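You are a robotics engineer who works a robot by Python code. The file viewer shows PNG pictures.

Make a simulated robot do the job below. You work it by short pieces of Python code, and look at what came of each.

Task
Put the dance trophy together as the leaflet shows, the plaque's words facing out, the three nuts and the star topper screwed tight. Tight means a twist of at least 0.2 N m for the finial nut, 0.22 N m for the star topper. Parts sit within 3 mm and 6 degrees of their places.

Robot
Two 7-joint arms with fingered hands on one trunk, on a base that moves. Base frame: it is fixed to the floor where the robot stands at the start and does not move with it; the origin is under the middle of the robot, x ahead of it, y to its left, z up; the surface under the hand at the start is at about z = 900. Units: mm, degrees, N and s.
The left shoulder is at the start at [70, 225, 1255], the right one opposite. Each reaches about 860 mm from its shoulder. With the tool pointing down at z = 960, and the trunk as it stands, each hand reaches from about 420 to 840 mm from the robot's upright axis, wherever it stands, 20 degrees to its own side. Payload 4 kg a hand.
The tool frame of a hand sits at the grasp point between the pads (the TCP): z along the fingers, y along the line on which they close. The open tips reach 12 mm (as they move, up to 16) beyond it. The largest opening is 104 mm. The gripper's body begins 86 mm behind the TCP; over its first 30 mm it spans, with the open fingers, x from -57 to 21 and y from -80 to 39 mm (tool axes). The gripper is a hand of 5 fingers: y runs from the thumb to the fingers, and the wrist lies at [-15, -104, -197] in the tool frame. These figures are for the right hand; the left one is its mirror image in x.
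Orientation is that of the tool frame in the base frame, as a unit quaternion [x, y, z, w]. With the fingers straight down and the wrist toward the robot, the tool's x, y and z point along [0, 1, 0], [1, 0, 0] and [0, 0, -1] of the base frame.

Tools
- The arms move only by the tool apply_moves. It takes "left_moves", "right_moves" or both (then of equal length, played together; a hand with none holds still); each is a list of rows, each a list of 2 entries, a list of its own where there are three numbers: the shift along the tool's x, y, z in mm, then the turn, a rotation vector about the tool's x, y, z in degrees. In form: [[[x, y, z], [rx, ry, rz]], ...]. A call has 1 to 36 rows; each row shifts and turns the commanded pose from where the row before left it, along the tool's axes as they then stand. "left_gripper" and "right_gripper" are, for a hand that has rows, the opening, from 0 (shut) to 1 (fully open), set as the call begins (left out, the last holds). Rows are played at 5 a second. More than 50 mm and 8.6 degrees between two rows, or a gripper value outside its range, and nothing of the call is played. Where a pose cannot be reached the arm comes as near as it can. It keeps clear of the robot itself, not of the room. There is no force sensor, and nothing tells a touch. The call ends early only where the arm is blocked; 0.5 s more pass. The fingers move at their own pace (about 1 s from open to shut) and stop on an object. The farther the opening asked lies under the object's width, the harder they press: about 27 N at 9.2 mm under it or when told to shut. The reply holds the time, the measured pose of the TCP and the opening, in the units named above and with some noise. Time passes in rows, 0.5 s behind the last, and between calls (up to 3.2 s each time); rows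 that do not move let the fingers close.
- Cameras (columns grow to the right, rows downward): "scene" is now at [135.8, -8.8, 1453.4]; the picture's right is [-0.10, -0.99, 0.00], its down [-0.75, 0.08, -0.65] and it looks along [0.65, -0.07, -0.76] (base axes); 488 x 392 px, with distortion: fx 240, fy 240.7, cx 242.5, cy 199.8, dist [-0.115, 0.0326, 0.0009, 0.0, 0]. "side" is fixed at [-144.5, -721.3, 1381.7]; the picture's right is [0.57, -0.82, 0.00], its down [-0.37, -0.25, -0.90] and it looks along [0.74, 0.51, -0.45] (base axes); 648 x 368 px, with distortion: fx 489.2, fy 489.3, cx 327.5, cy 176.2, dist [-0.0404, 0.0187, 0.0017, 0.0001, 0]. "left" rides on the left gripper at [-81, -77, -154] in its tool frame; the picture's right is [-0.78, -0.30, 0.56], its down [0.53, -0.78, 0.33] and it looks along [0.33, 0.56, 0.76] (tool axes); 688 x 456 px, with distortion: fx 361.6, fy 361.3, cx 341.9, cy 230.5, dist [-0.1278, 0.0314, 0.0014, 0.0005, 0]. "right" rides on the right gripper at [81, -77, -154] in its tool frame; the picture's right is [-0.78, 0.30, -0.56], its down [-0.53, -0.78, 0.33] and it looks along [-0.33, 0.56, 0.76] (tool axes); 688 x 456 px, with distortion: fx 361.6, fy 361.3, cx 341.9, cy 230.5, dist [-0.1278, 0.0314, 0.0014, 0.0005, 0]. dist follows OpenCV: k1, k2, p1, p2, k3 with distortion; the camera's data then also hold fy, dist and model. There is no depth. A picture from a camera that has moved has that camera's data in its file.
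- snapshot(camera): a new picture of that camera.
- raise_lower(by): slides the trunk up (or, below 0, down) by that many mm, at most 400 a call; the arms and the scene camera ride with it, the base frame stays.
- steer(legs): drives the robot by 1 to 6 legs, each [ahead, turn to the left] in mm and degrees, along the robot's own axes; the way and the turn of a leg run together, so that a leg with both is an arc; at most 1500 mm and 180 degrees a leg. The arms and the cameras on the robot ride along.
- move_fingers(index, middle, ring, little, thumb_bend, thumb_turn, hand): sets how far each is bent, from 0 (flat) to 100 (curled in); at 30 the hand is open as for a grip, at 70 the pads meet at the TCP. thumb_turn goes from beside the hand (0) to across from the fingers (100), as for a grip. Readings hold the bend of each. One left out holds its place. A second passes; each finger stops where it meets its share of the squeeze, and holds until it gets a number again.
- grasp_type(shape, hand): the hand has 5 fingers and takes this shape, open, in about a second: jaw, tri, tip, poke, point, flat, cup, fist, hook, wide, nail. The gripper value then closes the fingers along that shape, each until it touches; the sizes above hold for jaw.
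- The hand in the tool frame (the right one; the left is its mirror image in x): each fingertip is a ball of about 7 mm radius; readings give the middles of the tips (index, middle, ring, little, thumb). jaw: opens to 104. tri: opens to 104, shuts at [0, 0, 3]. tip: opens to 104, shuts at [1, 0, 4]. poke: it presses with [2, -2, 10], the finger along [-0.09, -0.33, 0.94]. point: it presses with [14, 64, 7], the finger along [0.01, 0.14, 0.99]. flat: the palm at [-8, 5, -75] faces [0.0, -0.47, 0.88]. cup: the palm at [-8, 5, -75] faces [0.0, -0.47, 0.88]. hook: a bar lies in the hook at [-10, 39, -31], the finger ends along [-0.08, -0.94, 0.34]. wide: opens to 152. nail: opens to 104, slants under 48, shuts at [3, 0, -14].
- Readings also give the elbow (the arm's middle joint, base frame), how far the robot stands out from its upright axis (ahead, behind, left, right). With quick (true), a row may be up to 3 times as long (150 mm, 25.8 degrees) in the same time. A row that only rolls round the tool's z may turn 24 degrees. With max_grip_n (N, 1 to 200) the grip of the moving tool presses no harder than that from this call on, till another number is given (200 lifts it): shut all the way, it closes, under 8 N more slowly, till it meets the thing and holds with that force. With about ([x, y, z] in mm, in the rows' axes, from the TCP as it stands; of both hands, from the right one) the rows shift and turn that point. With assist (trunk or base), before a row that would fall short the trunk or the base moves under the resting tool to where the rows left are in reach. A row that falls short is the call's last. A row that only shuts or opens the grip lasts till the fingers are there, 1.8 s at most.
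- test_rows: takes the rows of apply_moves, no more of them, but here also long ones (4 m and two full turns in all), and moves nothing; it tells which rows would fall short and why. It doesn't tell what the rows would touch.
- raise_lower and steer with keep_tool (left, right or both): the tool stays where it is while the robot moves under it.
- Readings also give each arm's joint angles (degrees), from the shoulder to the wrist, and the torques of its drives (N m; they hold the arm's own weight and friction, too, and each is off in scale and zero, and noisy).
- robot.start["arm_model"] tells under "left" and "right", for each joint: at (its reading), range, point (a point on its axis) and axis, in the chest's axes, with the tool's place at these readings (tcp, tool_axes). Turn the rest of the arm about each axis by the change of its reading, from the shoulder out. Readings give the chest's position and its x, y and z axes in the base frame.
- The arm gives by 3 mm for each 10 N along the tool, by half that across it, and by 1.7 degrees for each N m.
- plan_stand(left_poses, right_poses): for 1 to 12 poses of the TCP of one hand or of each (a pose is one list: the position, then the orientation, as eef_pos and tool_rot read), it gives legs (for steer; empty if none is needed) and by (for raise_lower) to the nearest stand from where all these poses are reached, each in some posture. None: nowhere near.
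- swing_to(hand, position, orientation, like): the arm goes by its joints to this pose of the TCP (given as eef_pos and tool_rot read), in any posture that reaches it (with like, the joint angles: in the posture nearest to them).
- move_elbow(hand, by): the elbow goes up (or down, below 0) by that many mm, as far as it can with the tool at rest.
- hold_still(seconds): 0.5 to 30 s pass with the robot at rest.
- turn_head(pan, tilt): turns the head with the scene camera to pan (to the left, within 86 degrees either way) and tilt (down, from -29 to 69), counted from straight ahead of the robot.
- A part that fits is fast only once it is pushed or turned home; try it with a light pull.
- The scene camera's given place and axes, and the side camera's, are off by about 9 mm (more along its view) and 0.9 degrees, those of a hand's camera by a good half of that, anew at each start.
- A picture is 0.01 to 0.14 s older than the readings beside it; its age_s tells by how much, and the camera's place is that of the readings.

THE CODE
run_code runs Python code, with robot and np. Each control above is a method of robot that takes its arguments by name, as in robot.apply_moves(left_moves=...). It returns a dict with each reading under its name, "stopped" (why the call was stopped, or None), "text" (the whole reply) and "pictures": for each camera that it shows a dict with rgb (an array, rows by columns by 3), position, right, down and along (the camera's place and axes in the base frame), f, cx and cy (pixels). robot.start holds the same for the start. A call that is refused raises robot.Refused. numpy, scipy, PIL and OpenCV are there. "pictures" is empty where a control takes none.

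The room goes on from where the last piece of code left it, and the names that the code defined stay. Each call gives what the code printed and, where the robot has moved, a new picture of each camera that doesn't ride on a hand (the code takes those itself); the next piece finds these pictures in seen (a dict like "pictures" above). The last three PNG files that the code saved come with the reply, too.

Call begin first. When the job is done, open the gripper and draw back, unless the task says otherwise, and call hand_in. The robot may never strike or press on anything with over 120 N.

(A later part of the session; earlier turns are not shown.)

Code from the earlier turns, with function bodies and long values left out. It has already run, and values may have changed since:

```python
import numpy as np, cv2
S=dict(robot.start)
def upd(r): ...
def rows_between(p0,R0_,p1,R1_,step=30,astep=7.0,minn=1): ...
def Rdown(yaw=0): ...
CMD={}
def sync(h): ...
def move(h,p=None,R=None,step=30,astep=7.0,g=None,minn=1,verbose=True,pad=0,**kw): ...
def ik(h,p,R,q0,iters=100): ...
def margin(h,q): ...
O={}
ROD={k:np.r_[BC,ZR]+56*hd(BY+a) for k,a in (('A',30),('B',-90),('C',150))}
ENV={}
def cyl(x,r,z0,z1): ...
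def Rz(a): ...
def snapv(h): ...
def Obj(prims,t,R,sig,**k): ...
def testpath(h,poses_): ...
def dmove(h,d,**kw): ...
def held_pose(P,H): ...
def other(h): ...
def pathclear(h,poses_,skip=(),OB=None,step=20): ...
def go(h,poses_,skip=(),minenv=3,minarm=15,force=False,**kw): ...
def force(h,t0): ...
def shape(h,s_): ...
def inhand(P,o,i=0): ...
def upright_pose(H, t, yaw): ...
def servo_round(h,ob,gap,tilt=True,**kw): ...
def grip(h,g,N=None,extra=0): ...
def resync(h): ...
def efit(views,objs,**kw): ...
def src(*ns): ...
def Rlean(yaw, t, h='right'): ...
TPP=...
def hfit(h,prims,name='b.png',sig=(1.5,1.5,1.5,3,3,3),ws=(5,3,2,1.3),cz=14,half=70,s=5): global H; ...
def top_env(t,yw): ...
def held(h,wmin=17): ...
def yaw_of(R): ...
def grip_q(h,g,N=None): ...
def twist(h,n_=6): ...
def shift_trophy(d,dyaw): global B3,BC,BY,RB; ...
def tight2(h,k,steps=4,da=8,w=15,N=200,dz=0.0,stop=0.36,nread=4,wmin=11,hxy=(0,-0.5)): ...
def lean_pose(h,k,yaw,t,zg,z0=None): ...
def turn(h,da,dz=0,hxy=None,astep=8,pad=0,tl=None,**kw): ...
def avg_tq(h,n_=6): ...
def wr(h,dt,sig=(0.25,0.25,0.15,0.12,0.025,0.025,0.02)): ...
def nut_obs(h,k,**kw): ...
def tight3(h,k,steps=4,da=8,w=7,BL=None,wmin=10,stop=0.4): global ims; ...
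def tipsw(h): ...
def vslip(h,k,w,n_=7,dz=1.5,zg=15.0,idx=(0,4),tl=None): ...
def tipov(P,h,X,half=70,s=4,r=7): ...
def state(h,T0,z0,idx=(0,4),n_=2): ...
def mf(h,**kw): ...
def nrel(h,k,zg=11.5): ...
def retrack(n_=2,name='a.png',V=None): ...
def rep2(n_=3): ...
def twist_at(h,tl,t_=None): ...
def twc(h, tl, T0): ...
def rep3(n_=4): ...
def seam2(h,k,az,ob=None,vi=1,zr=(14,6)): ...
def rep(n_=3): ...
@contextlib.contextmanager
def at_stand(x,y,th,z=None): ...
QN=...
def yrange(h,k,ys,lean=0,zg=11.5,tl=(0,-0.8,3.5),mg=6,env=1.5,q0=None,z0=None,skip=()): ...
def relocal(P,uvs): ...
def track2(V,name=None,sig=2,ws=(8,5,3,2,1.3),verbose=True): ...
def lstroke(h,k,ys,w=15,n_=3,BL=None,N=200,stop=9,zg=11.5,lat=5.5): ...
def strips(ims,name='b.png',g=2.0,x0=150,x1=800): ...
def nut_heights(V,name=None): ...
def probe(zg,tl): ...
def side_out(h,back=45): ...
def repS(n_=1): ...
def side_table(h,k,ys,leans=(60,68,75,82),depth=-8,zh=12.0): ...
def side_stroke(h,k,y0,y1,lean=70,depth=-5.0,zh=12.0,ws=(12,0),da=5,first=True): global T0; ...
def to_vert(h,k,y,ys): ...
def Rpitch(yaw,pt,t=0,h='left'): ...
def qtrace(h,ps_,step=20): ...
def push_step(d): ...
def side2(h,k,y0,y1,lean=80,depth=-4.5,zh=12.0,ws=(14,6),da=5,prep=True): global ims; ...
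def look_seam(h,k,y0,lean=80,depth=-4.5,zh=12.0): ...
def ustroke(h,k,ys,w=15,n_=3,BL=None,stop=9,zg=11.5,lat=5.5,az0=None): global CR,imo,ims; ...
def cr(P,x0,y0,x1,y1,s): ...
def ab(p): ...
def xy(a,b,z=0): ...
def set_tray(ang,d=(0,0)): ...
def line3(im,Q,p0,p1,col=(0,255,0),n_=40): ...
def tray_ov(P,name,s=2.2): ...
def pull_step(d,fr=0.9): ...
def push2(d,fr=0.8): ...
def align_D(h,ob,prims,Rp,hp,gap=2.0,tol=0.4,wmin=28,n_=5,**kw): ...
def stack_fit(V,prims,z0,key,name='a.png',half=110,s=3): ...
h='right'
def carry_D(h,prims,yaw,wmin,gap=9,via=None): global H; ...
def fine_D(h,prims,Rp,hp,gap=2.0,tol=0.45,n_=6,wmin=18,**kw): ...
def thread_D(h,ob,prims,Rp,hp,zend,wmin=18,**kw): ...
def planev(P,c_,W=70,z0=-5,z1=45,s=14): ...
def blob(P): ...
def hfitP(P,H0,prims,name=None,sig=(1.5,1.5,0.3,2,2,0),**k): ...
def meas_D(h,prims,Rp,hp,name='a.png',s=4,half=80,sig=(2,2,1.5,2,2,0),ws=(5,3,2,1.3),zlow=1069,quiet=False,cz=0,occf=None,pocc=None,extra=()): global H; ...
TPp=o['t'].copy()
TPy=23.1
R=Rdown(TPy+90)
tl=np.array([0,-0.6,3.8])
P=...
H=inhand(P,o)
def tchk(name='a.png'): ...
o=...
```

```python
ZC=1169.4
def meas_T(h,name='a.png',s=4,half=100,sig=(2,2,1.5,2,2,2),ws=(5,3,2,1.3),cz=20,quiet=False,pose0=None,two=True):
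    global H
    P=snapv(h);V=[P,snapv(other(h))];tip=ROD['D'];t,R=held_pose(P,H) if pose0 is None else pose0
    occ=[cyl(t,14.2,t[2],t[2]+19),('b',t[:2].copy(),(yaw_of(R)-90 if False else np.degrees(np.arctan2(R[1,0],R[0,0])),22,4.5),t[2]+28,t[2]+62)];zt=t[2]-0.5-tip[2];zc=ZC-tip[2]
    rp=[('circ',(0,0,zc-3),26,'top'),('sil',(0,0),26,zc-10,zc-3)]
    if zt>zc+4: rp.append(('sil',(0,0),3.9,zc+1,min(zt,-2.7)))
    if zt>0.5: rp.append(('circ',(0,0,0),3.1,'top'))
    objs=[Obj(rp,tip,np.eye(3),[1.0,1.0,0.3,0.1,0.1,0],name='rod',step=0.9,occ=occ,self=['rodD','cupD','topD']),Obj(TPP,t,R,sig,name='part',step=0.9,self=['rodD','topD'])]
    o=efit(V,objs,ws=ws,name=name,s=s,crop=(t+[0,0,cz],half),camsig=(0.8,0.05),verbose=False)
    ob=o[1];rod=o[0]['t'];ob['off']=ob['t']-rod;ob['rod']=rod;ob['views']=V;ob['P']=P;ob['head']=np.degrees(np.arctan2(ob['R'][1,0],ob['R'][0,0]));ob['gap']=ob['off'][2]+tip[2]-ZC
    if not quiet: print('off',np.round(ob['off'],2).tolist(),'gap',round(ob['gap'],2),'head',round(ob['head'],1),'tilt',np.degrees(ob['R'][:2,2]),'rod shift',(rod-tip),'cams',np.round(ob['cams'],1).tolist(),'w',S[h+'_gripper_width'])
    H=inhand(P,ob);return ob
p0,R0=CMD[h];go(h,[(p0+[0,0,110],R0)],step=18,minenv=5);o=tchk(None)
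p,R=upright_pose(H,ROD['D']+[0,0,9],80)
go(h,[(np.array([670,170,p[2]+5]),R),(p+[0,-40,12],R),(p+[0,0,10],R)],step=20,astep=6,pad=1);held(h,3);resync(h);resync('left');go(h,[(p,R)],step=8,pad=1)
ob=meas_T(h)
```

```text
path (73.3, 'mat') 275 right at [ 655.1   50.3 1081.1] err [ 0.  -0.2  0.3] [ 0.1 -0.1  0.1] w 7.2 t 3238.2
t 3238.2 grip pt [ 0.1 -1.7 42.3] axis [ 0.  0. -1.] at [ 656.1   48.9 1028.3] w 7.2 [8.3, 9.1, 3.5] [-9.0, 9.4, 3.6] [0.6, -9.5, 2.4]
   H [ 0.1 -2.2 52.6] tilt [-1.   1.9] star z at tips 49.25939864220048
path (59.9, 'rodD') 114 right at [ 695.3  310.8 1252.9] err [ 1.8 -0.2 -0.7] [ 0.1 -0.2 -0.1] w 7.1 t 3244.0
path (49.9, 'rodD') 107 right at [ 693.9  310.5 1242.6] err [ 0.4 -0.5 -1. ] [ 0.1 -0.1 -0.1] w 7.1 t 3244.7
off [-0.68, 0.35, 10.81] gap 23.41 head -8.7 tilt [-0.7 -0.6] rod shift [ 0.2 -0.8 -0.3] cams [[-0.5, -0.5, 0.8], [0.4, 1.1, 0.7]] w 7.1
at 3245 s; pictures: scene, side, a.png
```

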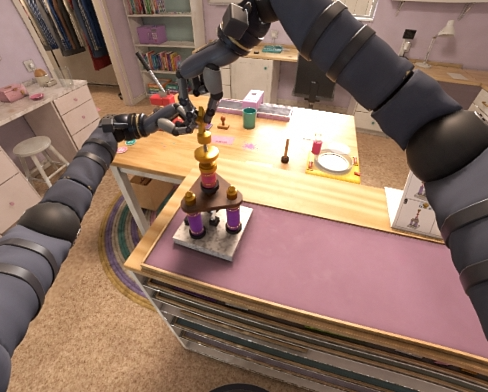

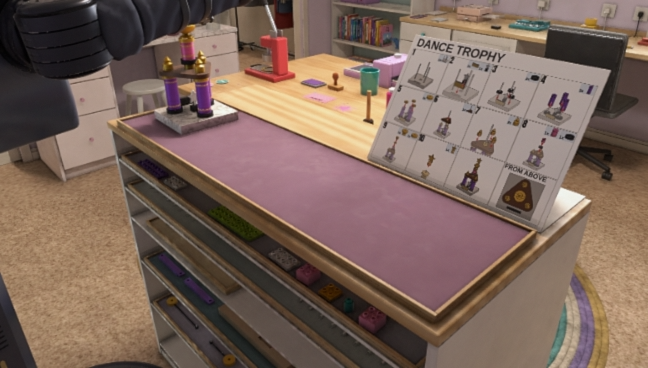

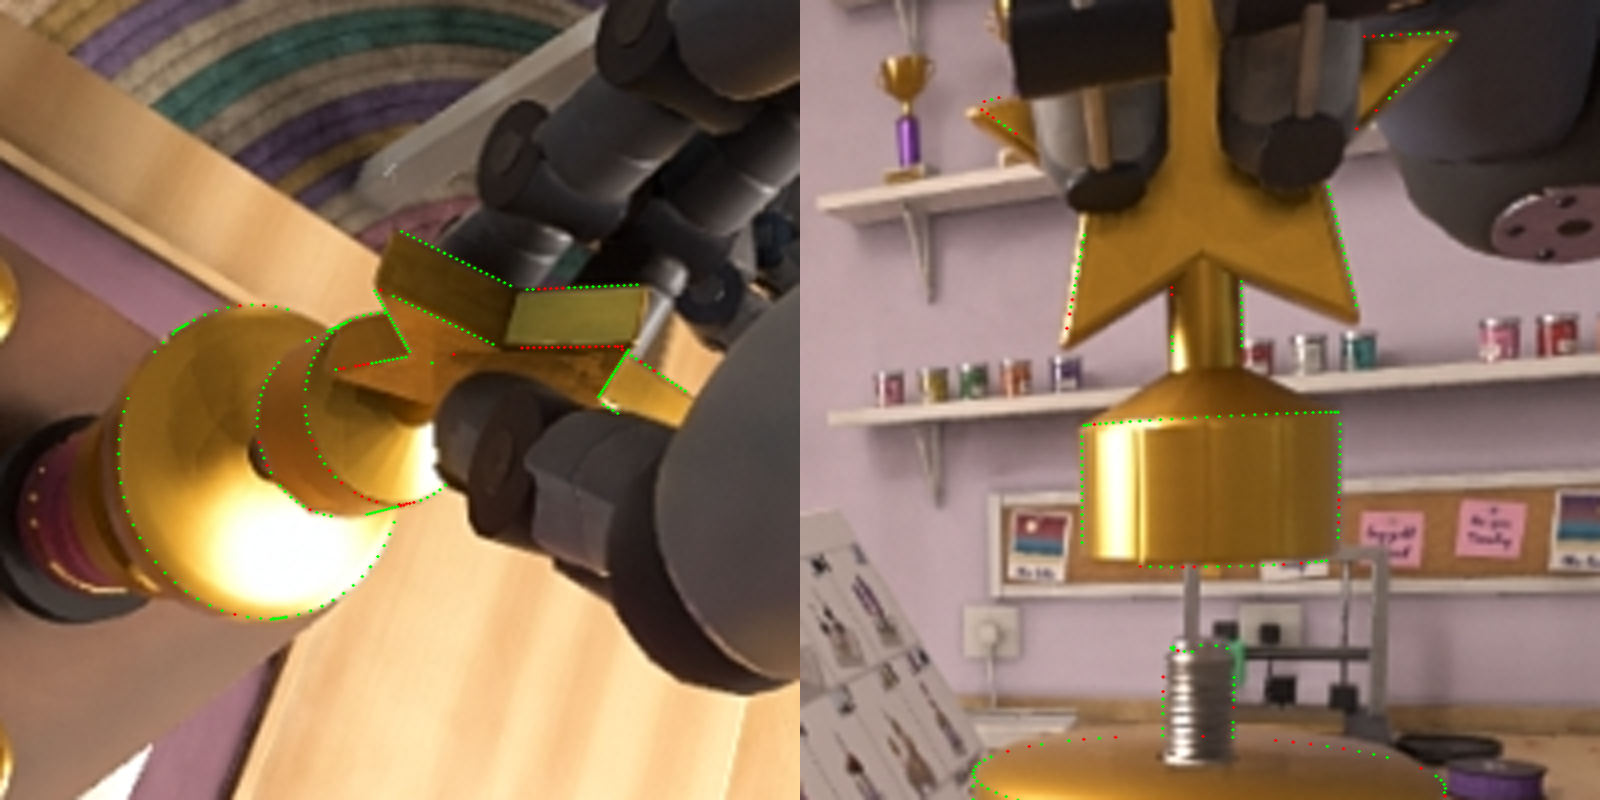

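```python
servo_round(h,ob,3.5,tilt=True,verbose=False)
for i in range(6):
    held(h,3);ob=meas_T(h)
    if np.linalg.norm(ob['off'][:2])<0.45 or i==5: break
    dmove(h,np.r_[-0.5*ob['off'][:2],0.5*(3.5-ob['off'][2])],pad=1,verbose=False)
if np.linalg.norm(ob['off'][:2])<0.65:
    t0=avg_tq(h,3)[0]
    for i in range(9):
        dmove(h,[0,0,-2],step=1,pad=1,verbose=False);F=force(h,t0);ob=meas_T(h,name='b.png');print('   F',F,'Hz',H[0][2].round(1))
        if F[2]<-2.5 or np.degrees(np.linalg.norm(ob['R'][:2,2]))>4: break
```

```text
off [-1.44, -0.48, 4.07] gap 16.67 head -8.8 tilt [0.2 0.1] rod shift [ 0.1 -0.8 -0.2] cams [[-0.3, -0.6, 0.2], [0.4, 1.2, 0.7]] w 7.4
off [-1.14, 0.24, 2.86] gap 15.46 head -9.0 tilt [0.6 0.1] rod shift [-0.3 -1.3 -0. ] cams [[-0.1, -0.8, 0.1], [0.3, 1.7, 0.3]] w 7.6
off [-0.05, 0.44, 3.13] gap 15.73 head -9.4 tilt [ 0.5 -0.1] rod shift [ 0.  -0.7 -0.2] cams [[-0.3, -0.9, 0.6], [0.3, 1.5, 0.8]] w 7.6
off [0.27, 0.34, 1.83] gap 14.43 head -9.3 tilt [0.6 0.1] rod shift [ 0.1 -1.  -0.2] cams [[-0.4, -0.5, 0.7], [0.4, 1.3, 0.8]] w 7.6
   F [ 0.   0.3 -0.1] Hz 51.5
off [-0.13, 0.6, -0.26] gap 12.34 head -9.4 tilt [ 0.3 -1. ] rod shift [ 0.2 -0.9 -0.1] cams [[-0.5, -0.6, 0.1], [0.4, 1.1, 0.8]] w 7.3
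   F [ 0.5  0.5 -0.4] Hz 51.2
off [0.4, 0.84, -2.43] gap 10.17 head -9.2 tilt [ 0.3 -1.1] rod shift [ 0.5 -1.3 -0.1] cams [[-1.0, -0.1, -0.0], [0.8, 1.0, 0.9]] w 7.3
   F [ 0.2  0.4 -0.4] Hz 51.2
off [-0.01, 0.25, -5.09] gap 7.51 head -9.9 tilt [0.3 1.3] rod shift [ 0.4 -0.8 -0.2] cams [[-0.8, -0.6, 0.5], [0.7, 1.4, 0.7]] w 4.5
   F [ 0.1 -0.4 -0. ] Hz 52.0
off [-0.15, 0.21, -6.96] gap 5.64 head -8.4 tilt [1. 1.] rod shift [ 0.5 -0.9 -0.2] cams [[-0.9, -0.5, 0.6], [0.8, 1.1, 0.7]] w 4.2
   F [-0.4  0.2  0. ] Hz 52.8
off [0.09, 0.87, -9.27] gap 3.33 head -6.8 tilt [-0.9 -0.3] rod shift [ 0.1 -0.7 -0.1] cams [[-0.5, -0.2, 0.0], [0.4, 0.5, 0.8]] w 2.3
   F [-0.1 -0.7 -1.4] Hz 52.7
off [0.09, 0.77, -9.21] gap 3.39 head -5.6 tilt [-0.7 -0.3] rod shift [ 0.1 -1.2 -0.2] cams [[-0.4, 0.3, -0.4], [0.5, 0.4, 0.8]] w 2.4
   F [-0.3 -0.2 -0.1] Hz 49.6
off [0.08, 0.73, -9.1] gap 3.5 head -6.2 tilt [-1.  -0.1] rod shift [ 0.6 -1.  -0.2] cams [[-0.9, 0.0, 0.3], [0.7, 0.6, 0.7]] w 2.8
   F [-0.1  0.4 -1.8] Hz 48.2
off [0.05, 0.78, -9.21] gap 3.39 head -6.3 tilt [-0.9 -0.1] rod shift [ 0.1 -0.3 -0.2] cams [[-0.3, -0.5, 0.4], [0.2, 0.9, 0.6]] w 2.2
   F [ 0.1 -0.1 -0.9] Hz 47.2
at 3256 s; pictures: scene, side, a.png, b.png
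```

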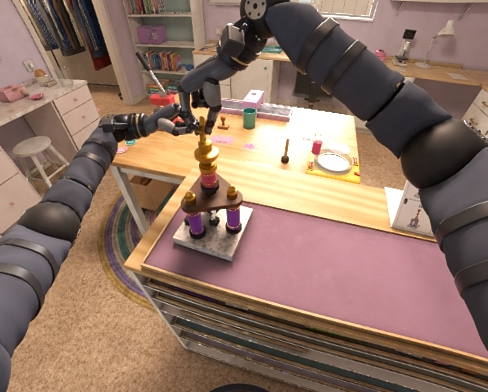

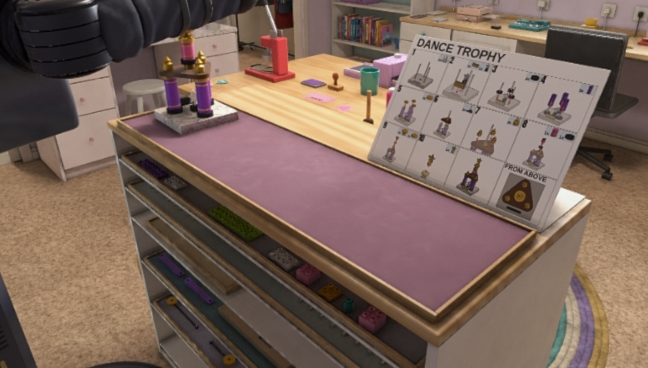

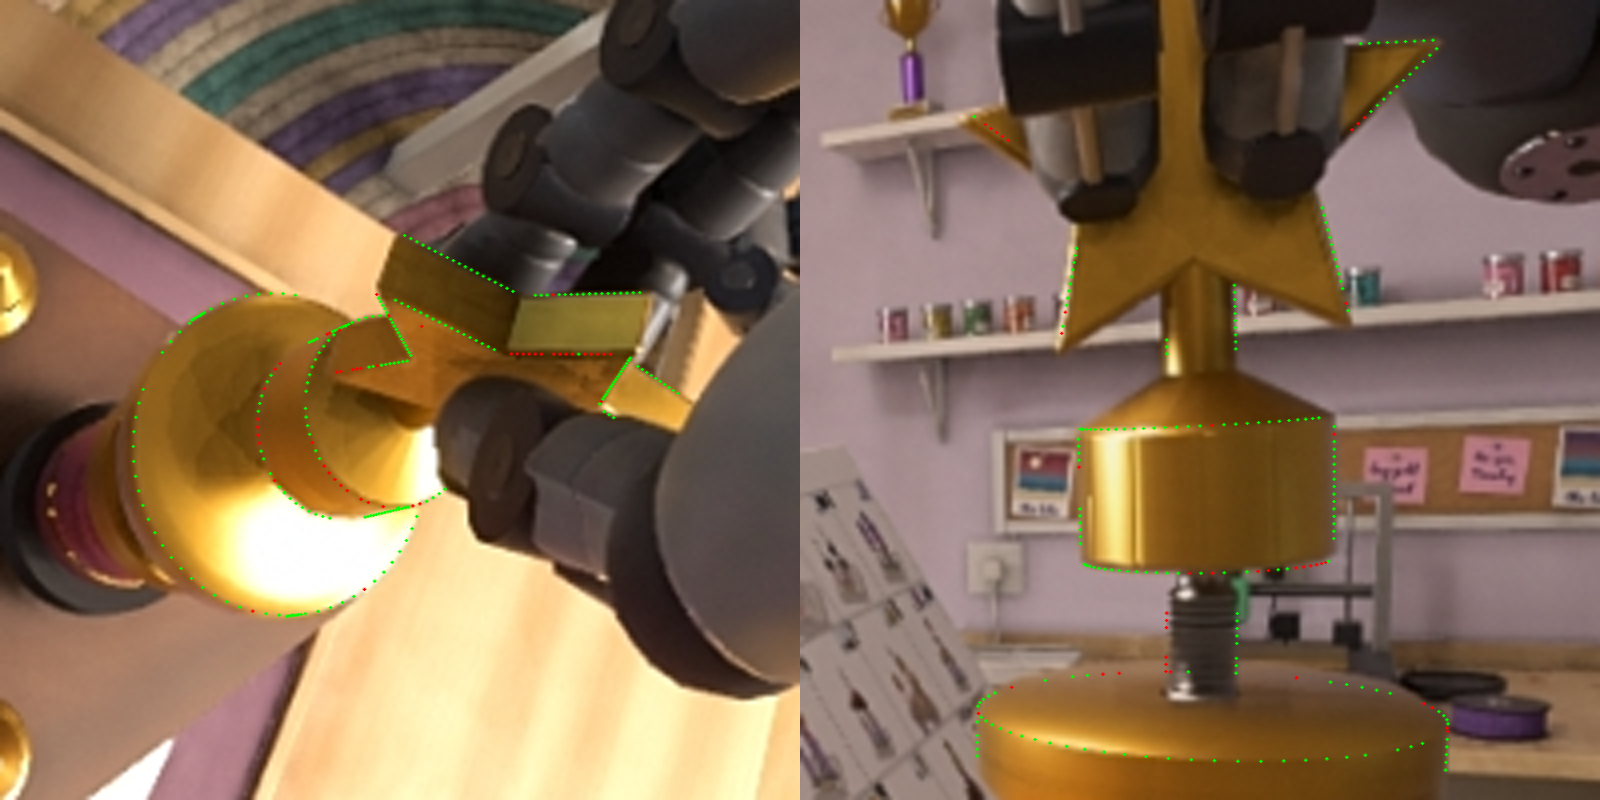

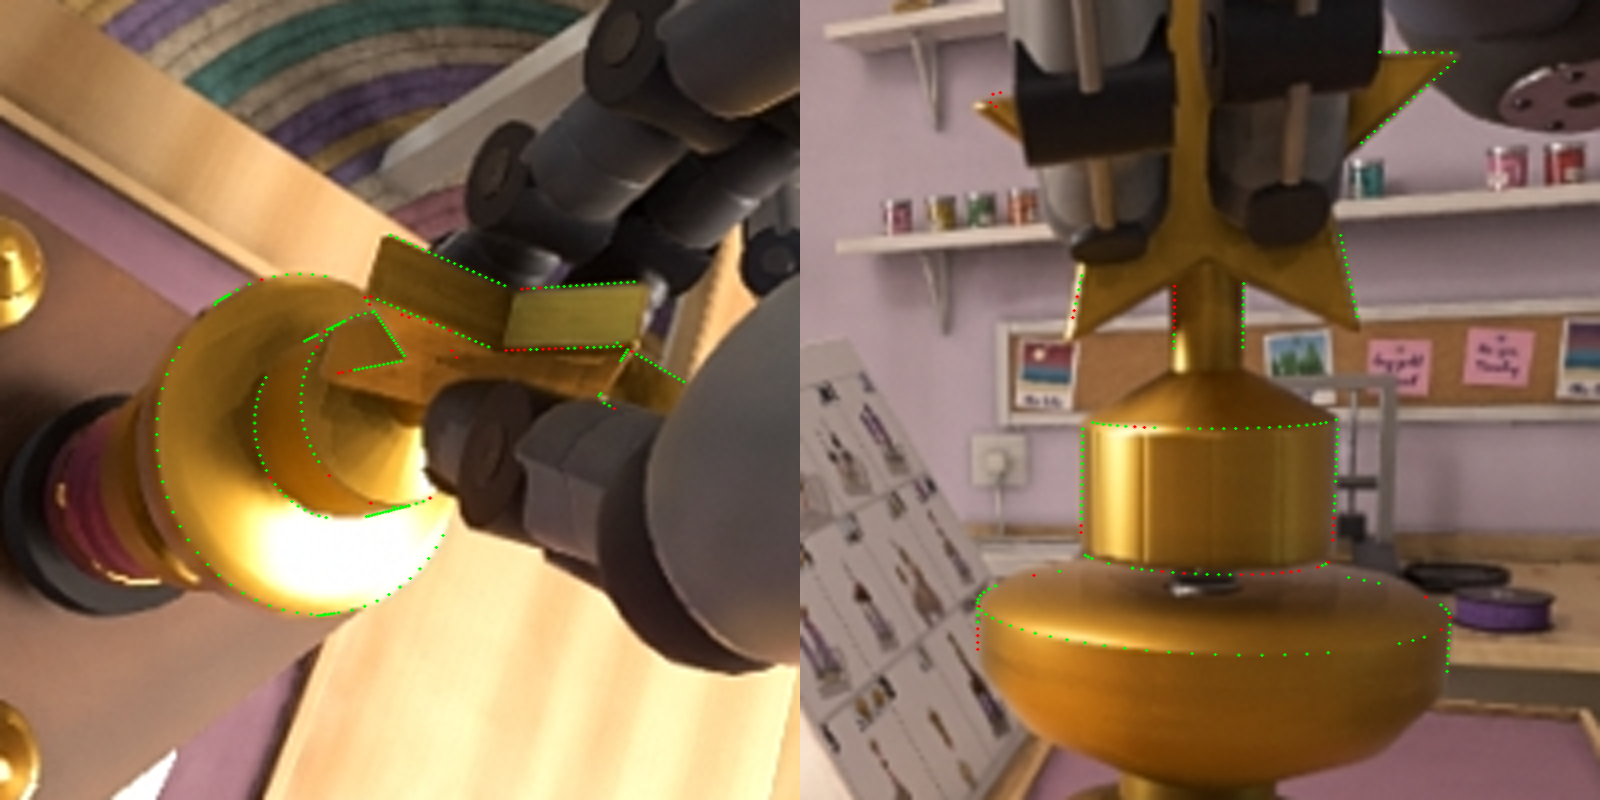

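```python
def axis_tl(): return H[0]+H[1][:,2]*(H[0][2]-3.5)
print(axis_tl());HEAD=[ob['head']];TURN=0
for i in range(3):
    turn(h,-30,dz=-0.1,tl=axis_tl(),pad=1);tw=twist(h,2)[0];ob=meas_T(h,name='a.png');print('    yaw',round(yaw_of(CMD[h][1]),1),'twist',round(tw,3),S['right_joint angles'])
```

```text
[ 1.8 -1.2  3.5]
off [0.13, 0.82, -9.22] gap 3.38 head -31.7 tilt [-0.9 -0.2] rod shift [-0.1 -1.  -0.2] cams [[-0.2, -0.3, 0.3], [0.4, 0.9, 0.8]] w 1.0
    yaw 50.0 twist 0.13 [97.4, 9.0, -72.0, 79.9, 79.9, -74.1, 22.7]
off [-0.25, 0.98, -9.25] gap 3.35 head -56.6 tilt [ 0.3 -0.2] rod shift [ 0.  -1.3 -0.3] cams [[-0.6, -0.5, 1.5], [0.7, 1.4, 0.8]] w 3.1
    yaw 20.0 twist 0.093 [103.4, 5.7, -78.4, 83.2, 69.1, -83.5, 58.8]
off [-0.25, 0.8, -9.01] gap 3.59 head -91.1 tilt [0.2 0.1] rod shift [ 0.  -0.6 -0.2] cams [[-0.1, -0.1, 0.1], [0.2, 0.4, 0.8]] w 2.5
    yaw -10.0 twist 0.147 [108.2, -2.7, -83.9, 76.6, 67.7, -97.7, 86.2]
at 3261 s; pictures: scene, side, a.png
```

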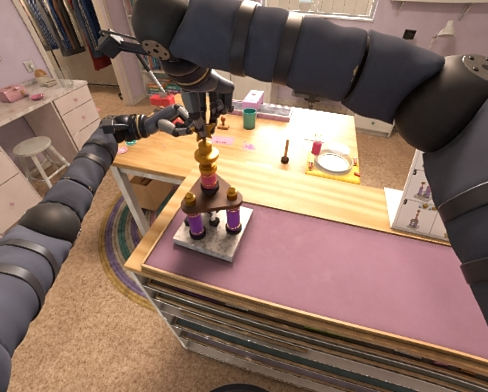

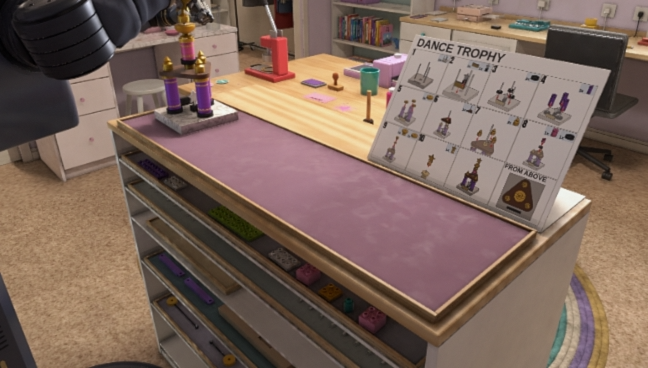

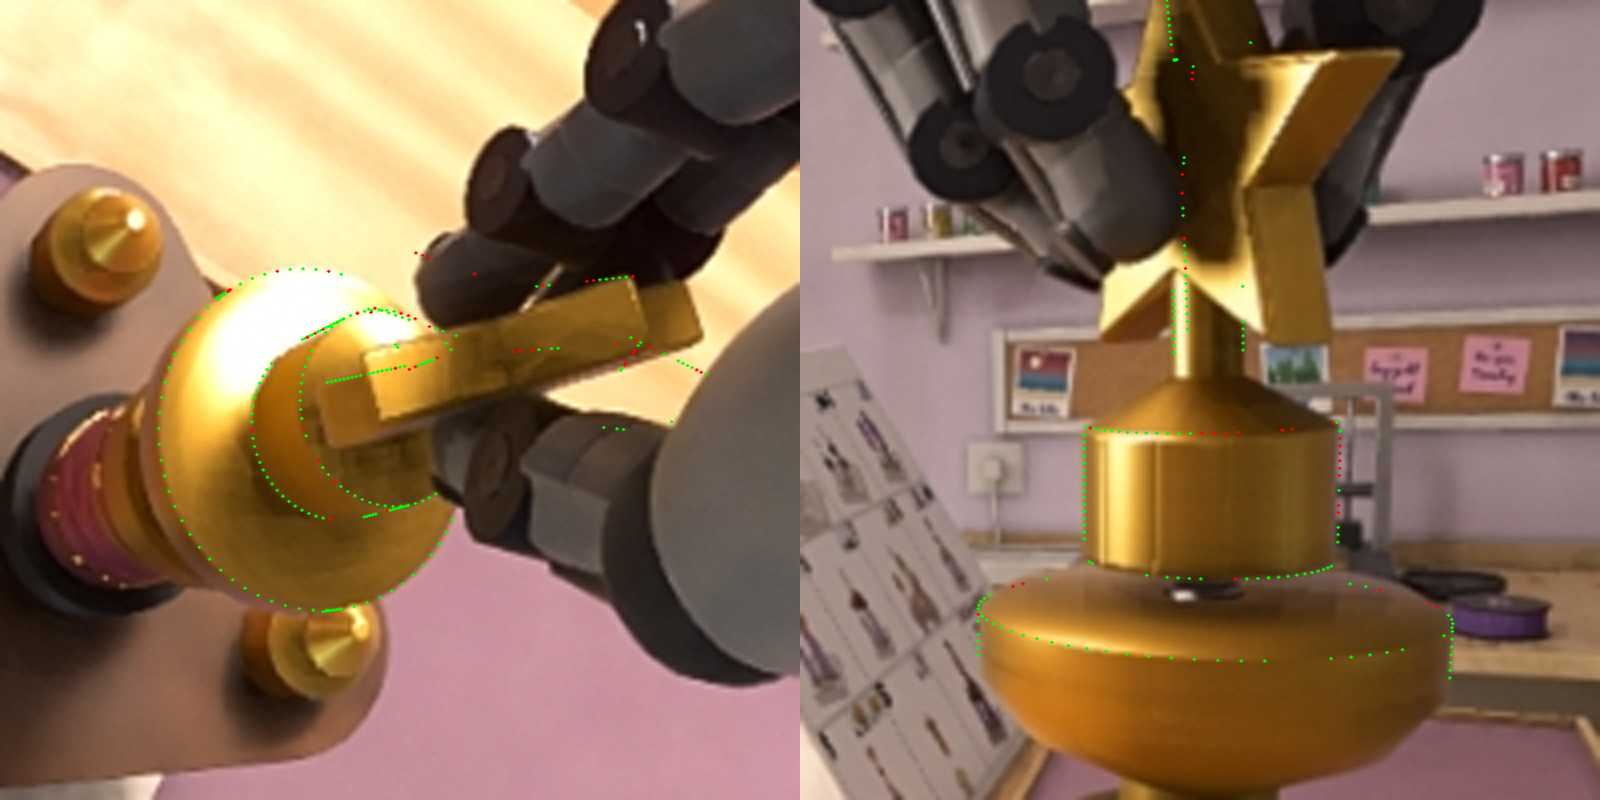

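```python
grip_q(h,30/104,200);resync(h);dmove(h,[0,0,55],step=10,pad=1)
ENV['topD']=[cyl(ROD['D'],14,1169,1197),cyl(ROD['D'],25,1197,1232),cyl(ROD['D'],8,1232,1248)]
def top_obs(head,gap,scan=(0,),name='a.png',V=None,quiet=False,half=100,s=4,sig=(0.7,0.7,1.0,0.7,0.7,4)):
    V=[snapv('right'),snapv('left')] if V is None else V;tip=ROD['D'];t=np.r_[tip[:2],ZC+gap];zc=ZC-tip[2];best=None
    for i,dh in enumerate(list(scan)+([None] if len(scan)>1 else [])):
        hd_=head+dh if dh is not None else best[1]
        occ=[cyl(t,14.2,t[2],t[2]+19),('b',t[:2].copy(),(hd_,22,4.5),t[2]+28,t[2]+62)]
        objs=[Obj([('circ',(0,0,zc-3),26,'top'),('sil',(0,0),26,zc-10,zc-3)],tip,np.eye(3),[1.0,1.0,0.3,0.1,0.1,0],name='cup',step=1.0,occ=occ,self=['rodD','cupD','topD']),Obj(TPP,t,Rz(hd_),sig,name='part',step=1.0,self=['rodD','topD'])]
        o=efit(V,objs,ws=(7,5,3,2,1.3),name=name if (dh is None or len(scan)==1) else None,s=s,crop=(t+[0,0,28],half),camsig=(0.8,0.05),verbose=False)
        ob=o[1];ob['head']=hd_+ob['d'][5];sc=sum(x[1] for x in ob['inl'])
        if best is None or sc>best[0]: best=(sc,ob['head'])
    ob['gap']=ob['t'][2]-o[0]['d'][2]-ZC;ob['cup']=o[0];ob['P']=V[0];ob['V']=V;ob['rel']=ob['t']-V[0]['TP']-ob['cams'][0]
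    if not quiet: print('head',round(ob['head'],1),'gap',round(ob['gap'],2),'tilt',np.degrees(ob['R'][:2,2]),'cup d',o[0]['d'][:3],'inl',ob['inl'])
    return ob
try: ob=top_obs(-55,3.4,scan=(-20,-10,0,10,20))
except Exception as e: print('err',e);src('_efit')
def Rw(y,a=20): return Rlean(y,-a*np.sin(np.radians(y-30)),'right')
for z in (1255,1330,1390):
 with at_stand(138.5,197.8,0.6,z):
   for rng in (range(20,171,15),range(20,-101,-15)):
    q=QN['right'].copy();row=[]
    for y in rng:
        q,ok=ik('right',ROD['D']+[0,0,45],Rw(y),q,80);row.append((y,int(ok),round(margin('right',q).min()),round(q[5])))
    print(z,row)
   q,ok=ik('left',*CMD['left'],S['left_joint angles'],80);print('left',ok,q)
```

```text
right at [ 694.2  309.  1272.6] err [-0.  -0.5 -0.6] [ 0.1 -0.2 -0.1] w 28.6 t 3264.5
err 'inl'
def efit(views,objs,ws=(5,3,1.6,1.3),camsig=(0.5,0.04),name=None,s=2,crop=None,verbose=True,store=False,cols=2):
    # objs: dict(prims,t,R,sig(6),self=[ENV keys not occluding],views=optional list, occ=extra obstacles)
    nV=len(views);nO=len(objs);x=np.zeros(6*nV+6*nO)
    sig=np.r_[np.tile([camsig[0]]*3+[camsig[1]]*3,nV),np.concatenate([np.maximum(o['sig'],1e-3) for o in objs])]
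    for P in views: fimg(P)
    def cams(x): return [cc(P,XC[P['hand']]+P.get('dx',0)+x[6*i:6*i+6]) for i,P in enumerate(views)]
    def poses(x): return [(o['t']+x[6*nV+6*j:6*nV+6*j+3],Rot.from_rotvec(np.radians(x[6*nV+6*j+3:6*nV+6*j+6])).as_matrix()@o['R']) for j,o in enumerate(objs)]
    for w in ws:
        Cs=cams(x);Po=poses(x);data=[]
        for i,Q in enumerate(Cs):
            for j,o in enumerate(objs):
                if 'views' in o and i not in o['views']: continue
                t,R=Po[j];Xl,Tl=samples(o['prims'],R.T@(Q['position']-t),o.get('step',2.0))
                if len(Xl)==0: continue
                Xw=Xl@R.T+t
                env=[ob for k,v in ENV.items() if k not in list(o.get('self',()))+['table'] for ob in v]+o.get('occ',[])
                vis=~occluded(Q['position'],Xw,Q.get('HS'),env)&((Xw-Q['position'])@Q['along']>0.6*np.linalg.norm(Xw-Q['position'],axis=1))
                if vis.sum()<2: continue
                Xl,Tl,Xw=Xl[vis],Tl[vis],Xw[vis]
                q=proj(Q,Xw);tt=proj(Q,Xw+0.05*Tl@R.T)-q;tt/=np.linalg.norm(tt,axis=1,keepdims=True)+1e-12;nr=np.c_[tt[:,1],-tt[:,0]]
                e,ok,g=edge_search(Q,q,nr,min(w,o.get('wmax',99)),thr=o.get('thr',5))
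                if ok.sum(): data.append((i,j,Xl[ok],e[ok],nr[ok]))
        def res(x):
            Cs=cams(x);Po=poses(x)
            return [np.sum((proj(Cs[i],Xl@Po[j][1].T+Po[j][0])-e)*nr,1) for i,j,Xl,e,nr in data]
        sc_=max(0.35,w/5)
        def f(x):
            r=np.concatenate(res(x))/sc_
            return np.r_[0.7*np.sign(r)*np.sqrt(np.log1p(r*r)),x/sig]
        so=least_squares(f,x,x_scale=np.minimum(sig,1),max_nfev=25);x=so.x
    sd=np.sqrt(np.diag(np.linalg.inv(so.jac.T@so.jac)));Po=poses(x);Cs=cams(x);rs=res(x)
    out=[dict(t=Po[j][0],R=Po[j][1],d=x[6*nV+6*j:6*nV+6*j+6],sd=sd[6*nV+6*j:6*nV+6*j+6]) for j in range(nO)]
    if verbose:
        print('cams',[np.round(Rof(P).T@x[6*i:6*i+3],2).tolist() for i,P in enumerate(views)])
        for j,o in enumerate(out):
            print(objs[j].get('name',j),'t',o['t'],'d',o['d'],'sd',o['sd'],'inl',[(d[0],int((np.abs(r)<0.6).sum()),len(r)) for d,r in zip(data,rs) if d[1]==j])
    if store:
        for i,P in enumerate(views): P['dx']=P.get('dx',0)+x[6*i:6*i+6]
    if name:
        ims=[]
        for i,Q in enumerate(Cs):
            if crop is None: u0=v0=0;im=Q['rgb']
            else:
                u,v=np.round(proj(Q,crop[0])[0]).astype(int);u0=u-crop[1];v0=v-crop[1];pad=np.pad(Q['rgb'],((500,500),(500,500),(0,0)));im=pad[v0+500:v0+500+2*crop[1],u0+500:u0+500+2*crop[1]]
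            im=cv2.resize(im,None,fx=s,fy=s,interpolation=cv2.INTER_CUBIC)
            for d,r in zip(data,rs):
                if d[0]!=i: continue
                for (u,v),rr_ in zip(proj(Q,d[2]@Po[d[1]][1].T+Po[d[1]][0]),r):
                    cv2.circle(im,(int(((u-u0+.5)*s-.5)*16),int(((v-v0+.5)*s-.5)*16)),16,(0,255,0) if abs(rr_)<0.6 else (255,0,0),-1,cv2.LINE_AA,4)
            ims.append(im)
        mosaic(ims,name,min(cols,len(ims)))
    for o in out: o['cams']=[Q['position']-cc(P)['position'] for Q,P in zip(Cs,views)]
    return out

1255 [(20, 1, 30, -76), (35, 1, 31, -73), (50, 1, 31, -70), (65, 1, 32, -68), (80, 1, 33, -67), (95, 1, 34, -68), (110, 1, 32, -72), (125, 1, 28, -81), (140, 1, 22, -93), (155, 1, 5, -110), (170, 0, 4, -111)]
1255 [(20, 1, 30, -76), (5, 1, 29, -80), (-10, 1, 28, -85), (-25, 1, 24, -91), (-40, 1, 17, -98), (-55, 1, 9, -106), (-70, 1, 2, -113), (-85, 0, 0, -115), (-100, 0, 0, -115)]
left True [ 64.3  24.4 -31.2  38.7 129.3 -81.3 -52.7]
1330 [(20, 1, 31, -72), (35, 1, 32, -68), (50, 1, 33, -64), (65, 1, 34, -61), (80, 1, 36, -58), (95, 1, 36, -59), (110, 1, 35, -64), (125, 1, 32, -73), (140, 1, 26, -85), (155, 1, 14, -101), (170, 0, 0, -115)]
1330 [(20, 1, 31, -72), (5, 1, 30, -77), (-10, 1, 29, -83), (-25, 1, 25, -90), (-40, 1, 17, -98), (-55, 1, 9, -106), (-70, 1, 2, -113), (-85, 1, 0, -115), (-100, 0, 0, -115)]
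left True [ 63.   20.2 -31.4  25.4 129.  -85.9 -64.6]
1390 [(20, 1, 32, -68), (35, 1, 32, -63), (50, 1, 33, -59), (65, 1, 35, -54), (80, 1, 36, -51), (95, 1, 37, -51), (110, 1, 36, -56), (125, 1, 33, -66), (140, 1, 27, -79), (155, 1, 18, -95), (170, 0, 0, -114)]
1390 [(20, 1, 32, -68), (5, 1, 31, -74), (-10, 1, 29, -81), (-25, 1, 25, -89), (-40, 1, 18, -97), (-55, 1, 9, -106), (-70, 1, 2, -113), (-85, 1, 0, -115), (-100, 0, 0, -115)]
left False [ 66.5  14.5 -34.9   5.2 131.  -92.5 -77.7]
at 3265 s; pictures: scene, side
```

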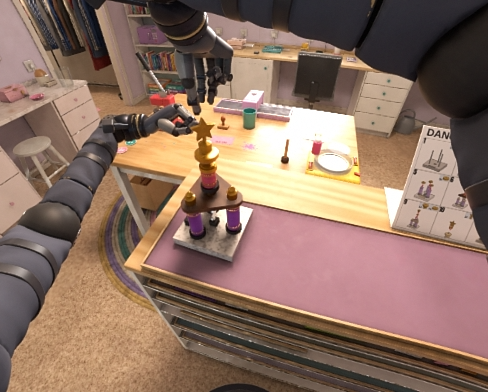

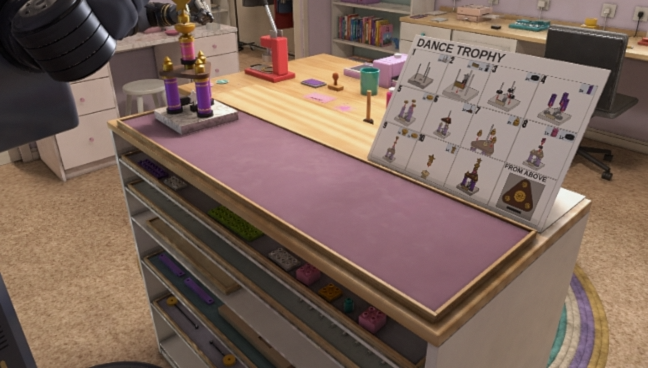

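```python
import io,contextlib
buf=io.StringIO()
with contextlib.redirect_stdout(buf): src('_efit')
code_=buf.getvalue().replace("def efit(","def _efit(").replace("    return out\n","    for j,o in enumerate(out): o['inl']=[(d[0],int((np.abs(r)<0.6).sum()),len(r)) for d,r in zip(data,rs) if d[1]==j]\n    return out\n")
exec(code_,globals())
ob=top_obs(-55,3.4,scan=(-20,-10,0,10,20))
```

```text
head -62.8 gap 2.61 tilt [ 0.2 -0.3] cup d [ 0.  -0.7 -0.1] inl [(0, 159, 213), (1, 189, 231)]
at 3265 s; pictures: a.png
```

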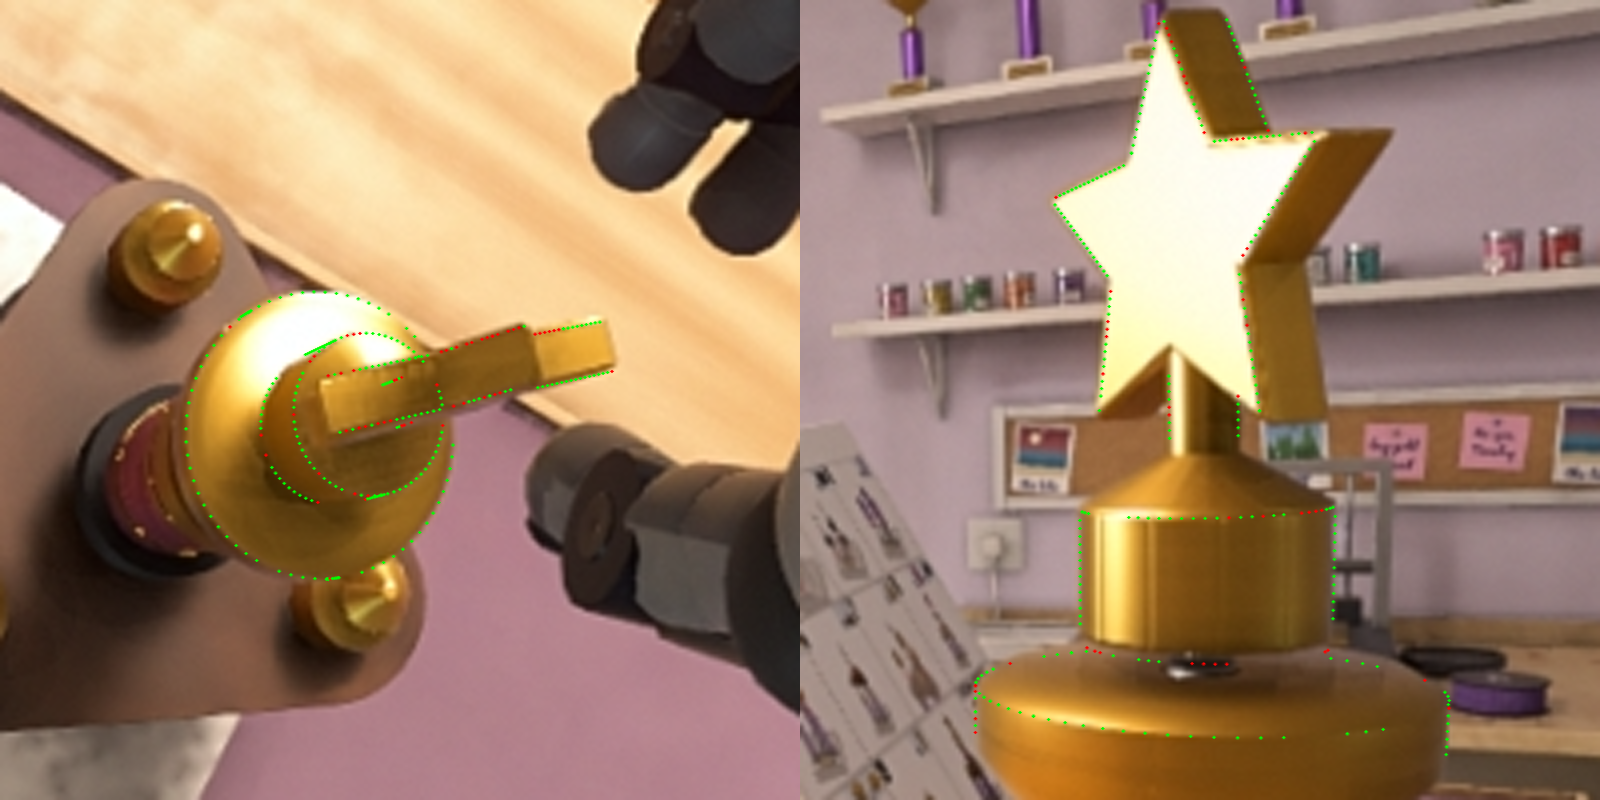

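```python
TH=-62.8;GAP=3.0;shape(h,'tip');grip_q(h,66/104,200);resync(h);resync('left')
TLW=np.array([0.2,-0.8,3.4]);COR={-100:np.zeros(3),200:np.zeros(3)}
def cor(y):
    ys=sorted(COR);return np.array([np.interp(y,ys,[COR[u][i] for u in ys]) for i in range(3)])
def wpose(y,z,a=20):
    R=Rw(y,a);return np.r_[ROD['D'][:2],z]+cor(y)-R@TLW,R
def movepath(h,poses,pad=0,step=10,astep=7.5,**kw):
    p0,R0_=CMD[h];rows=[]
    for p,R in poses: rows+=rows_between(p0,R0_,np.array(p,float),R,step,astep,1);p0,R0_=np.array(p,float),R
    rows+=[[[0,0,0],[0,0,0]]]*pad
    for i in range(0,len(rows),36):
        r=upd(robot.apply_moves(**{h+'_moves':rows[i:i+36]},**kw))
        if r['stopped']: print('STOPPED',r['stopped']);sync(h);raise RuntimeError('stopped')
    CMD[h]=(p0,R0_)
WY=[-10.]
def wturn(y1,z1,z0=None,dy=6.5,**kw):
    y0=WY[0];z0=z1 if z0 is None else z0;n_=max(1,int(np.ceil(abs(y1-y0)/dy)))
    movepath('right',[wpose(y0+(y1-y0)*t,z0+(z1-z0)*t) for t in np.linspace(0,1,n_+1)[1:]],**kw);WY[0]=y1
ZW=ZC+GAP+53
ps_=[wpose(-10,ZW+40),wpose(-10,ZW)]+[wpose(y,ZW) for y in range(-10,146,10)]+[wpose(y,ZW) for y in range(140,-61,-10)]
print(pathclear(h,ps_,skip=('rodD',)));print(testpath(h,ps_[:18]))
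```

```text
{'ik': True, 'env': (5.8, 'topD'), 'arm': 77, 'mg': 9, 'q': array([ 117.7,  -11.3,  -95.7,   68.7,   80.6, -105.9,  140.2])}
every row is in reach
at 3267 s; pictures: scene, side
```

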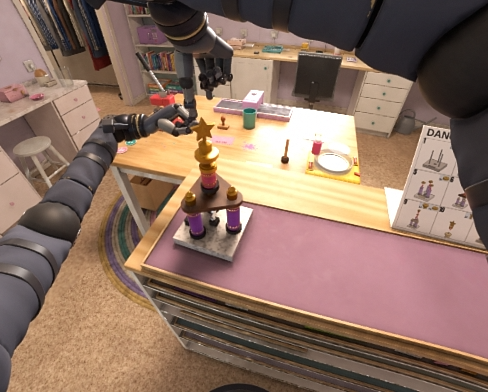

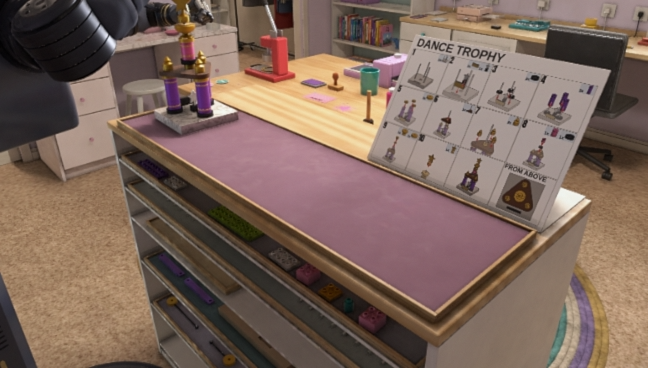

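```python
move(h,*wpose(-10,ZW+40),pad=1,verbose=False);move(h,*wpose(-10,ZW+12),step=10,pad=1);wturn(143,ZW+12)
DRY={};BLT={}
for y in (135,110,85,60,35,10,-15,-35,-55):
    wturn(y,ZW+6,pad=1);ob=top_obs(TH,GAP,name=None,quiet=True,sig=(0.5,0.5,0.7,0.3,0.3,1));P=ob['P']
    e_=ob['rel']+[0,0,53+6]-P['TR']@TLW;DRY[y]=e_;BLT[y]=twist(h,4)[0];print(y,'e',e_,'err',P['TP']-CMD[h][0],'cams',ob['cams'][0],'head',round(ob['head'],1),'gap',round(ob['gap'],2),'tw',round(BLT[y],3),S['right_joint angles'][5],S['chest position'][2])
```

```text
right at [ 694.7  308.7 1241.3] err [ 0.7 -1.2  0.6] [-0.1 -0.1  0. ] w 68.4 t 3269.4
135 e [ 1.3  1.2 -0.3] err [-0.7 -1.1  0. ] cams [-0.6 -0.3  0.4] head -60.8 gap 3.43 tw 0.034 -88.0 1250.7
110 e [ 0.7  0.6 -1. ] err [-0.2 -0.2  0.6] cams [-0.6 -0.5  0.4] head -60.9 gap 3.27 tw 0.064 -69.5 1254.5
85 e [ 0.5  0.2 -0.5] err [ 0.1 -0.5 -0.2] cams [-0.5  0.1  0.2] head -62.7 gap 2.69 tw 0.046 -61.9 1252.9
60 e [ 0.5 -0.  -0.8] err [-0.6 -1.2 -0.9] cams [0.1 1.  1.2] head -61.8 gap 2.7 tw 0.058 -62.1 1252.2
35 e [ 0.1  0.9 -1.3] err [ 0.4 -1.3  0.5] cams [-0.4  0.4  0.3] head -61.9 gap 2.69 tw 0.129 -64.8 1251.7
10 e [ 0.4  0.3 -1.3] err [-0.3  0.6 -0. ] cams [-0.  -0.8  1.2] head -62.3 gap 3.12 tw 0.153 -68.6 1252.8
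-15 e [-0.2  1.1 -1.2] err [ 0.8 -1.   0.9] cams [-0.5 -0.1  0.2] head -62.5 gap 2.98 tw 0.194 -75.0 1252.0
-35 e [-0.2  1.2 -1.5] err [ 0.3 -0.1  0.6] cams [-0.2 -0.8  0.5] head -62.8 gap 2.72 tw 0.21 -85.4 1251.7
-55 e [ 0.7  0.3 -1.9] err [-0.1 -0.1  1. ] cams [-0.5 -0.1  0.3] head -62.9 gap 2.44 tw 0.226 -103.8 1252.4
at 3299 s; pictures: scene, side
```

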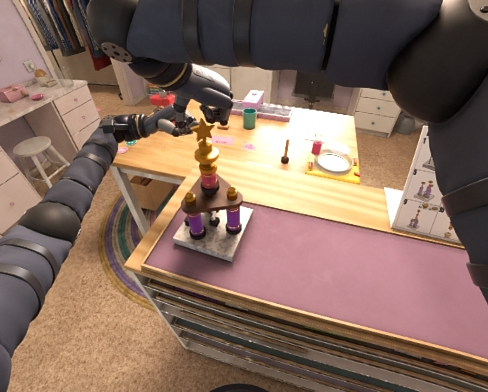

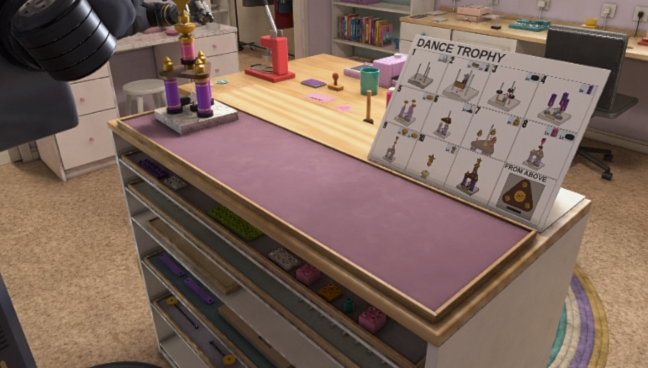

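```python
COR={140:np.array([1.0,0.8,-0.5]),85:np.array([0.5,0.2,-0.7]),20:np.array([0.2,0.6,-1.2]),-55:np.array([0.1,0.8,-1.6])}
TH=-62.0;GAP=2.9
def blt(y): ys=sorted(BLT);return np.interp(y,ys,[BLT[u] for u in ys])
def wobs(lag=33,n_=3,name='a.png',scan=(-8,0,8),pred=None):
    global TH,GAP
    tw=blt(WY[0])-twist('right',n_)[0];pred=min(TH,WY[0]-lag) if pred is None else pred
    ob=top_obs(pred,GAP,scan=scan,name=name,quiet=True,sig=(0.6,0.6,0.7,0.6,0.6,4));TH=ob['head'];P=ob['P'];e_=ob['rel']+ob['R'][:,2]*53-P['TR']@TLW;ft=np.array(S['right_fingertips'])[[0,4]]
    print('yaw',round(WY[0]),'head',round(TH,1),'lag',round(WY[0]-TH,1),'gap',round(ob['gap'],2),'twist',round(tw,3),'e',e_,'tilt',np.degrees(ob['R'][:2,2]),'cup',ob['cup']['d'][:2],'tips',ft[0],ft[1],'inl',[x[1] for x in ob['inl']]);return ob,tw
wturn(-10,ZW+6);wturn(-10,ZW,ZW+6,pad=1);grip_q(h,24/104,200);upd(robot.hold_still(seconds=0.6))
for y in (-25,-40,-55): wturn(y,ZW,pad=1);ob,tw=wobs()
```

```text
yaw -25 head -63.0 lag 38.0 gap 3.1 twist 0.024 e [ 0.  -0.2  1. ] tilt [0.2 0.4] cup [-0.  -0.8] tips [ 0.1 19.   4.4] [  0.  -19.9   3.9] inl [118, 168]
yaw -40 head -73.3 lag 33.3 gap 3.2 twist 0.058 e [ 0.1 -0.3  0.8] tilt [0.2 0. ] cup [ 0.  -0.9] tips [ 0.  18.5  4.2] [  0.  -19.6   3. ] inl [106, 155]
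yaw -55 head -93.5 lag 38.5 gap 3.46 twist 0.019 e [-0.2  0.   1.5] tilt [-0.4  0. ] cup [-0.1 -0.8] tips [ 1.  16.8  4.8] [ -1.3 -17.5   2.6] inl [132, 97]
at 3310 s; pictures: scene, side, a.png
```

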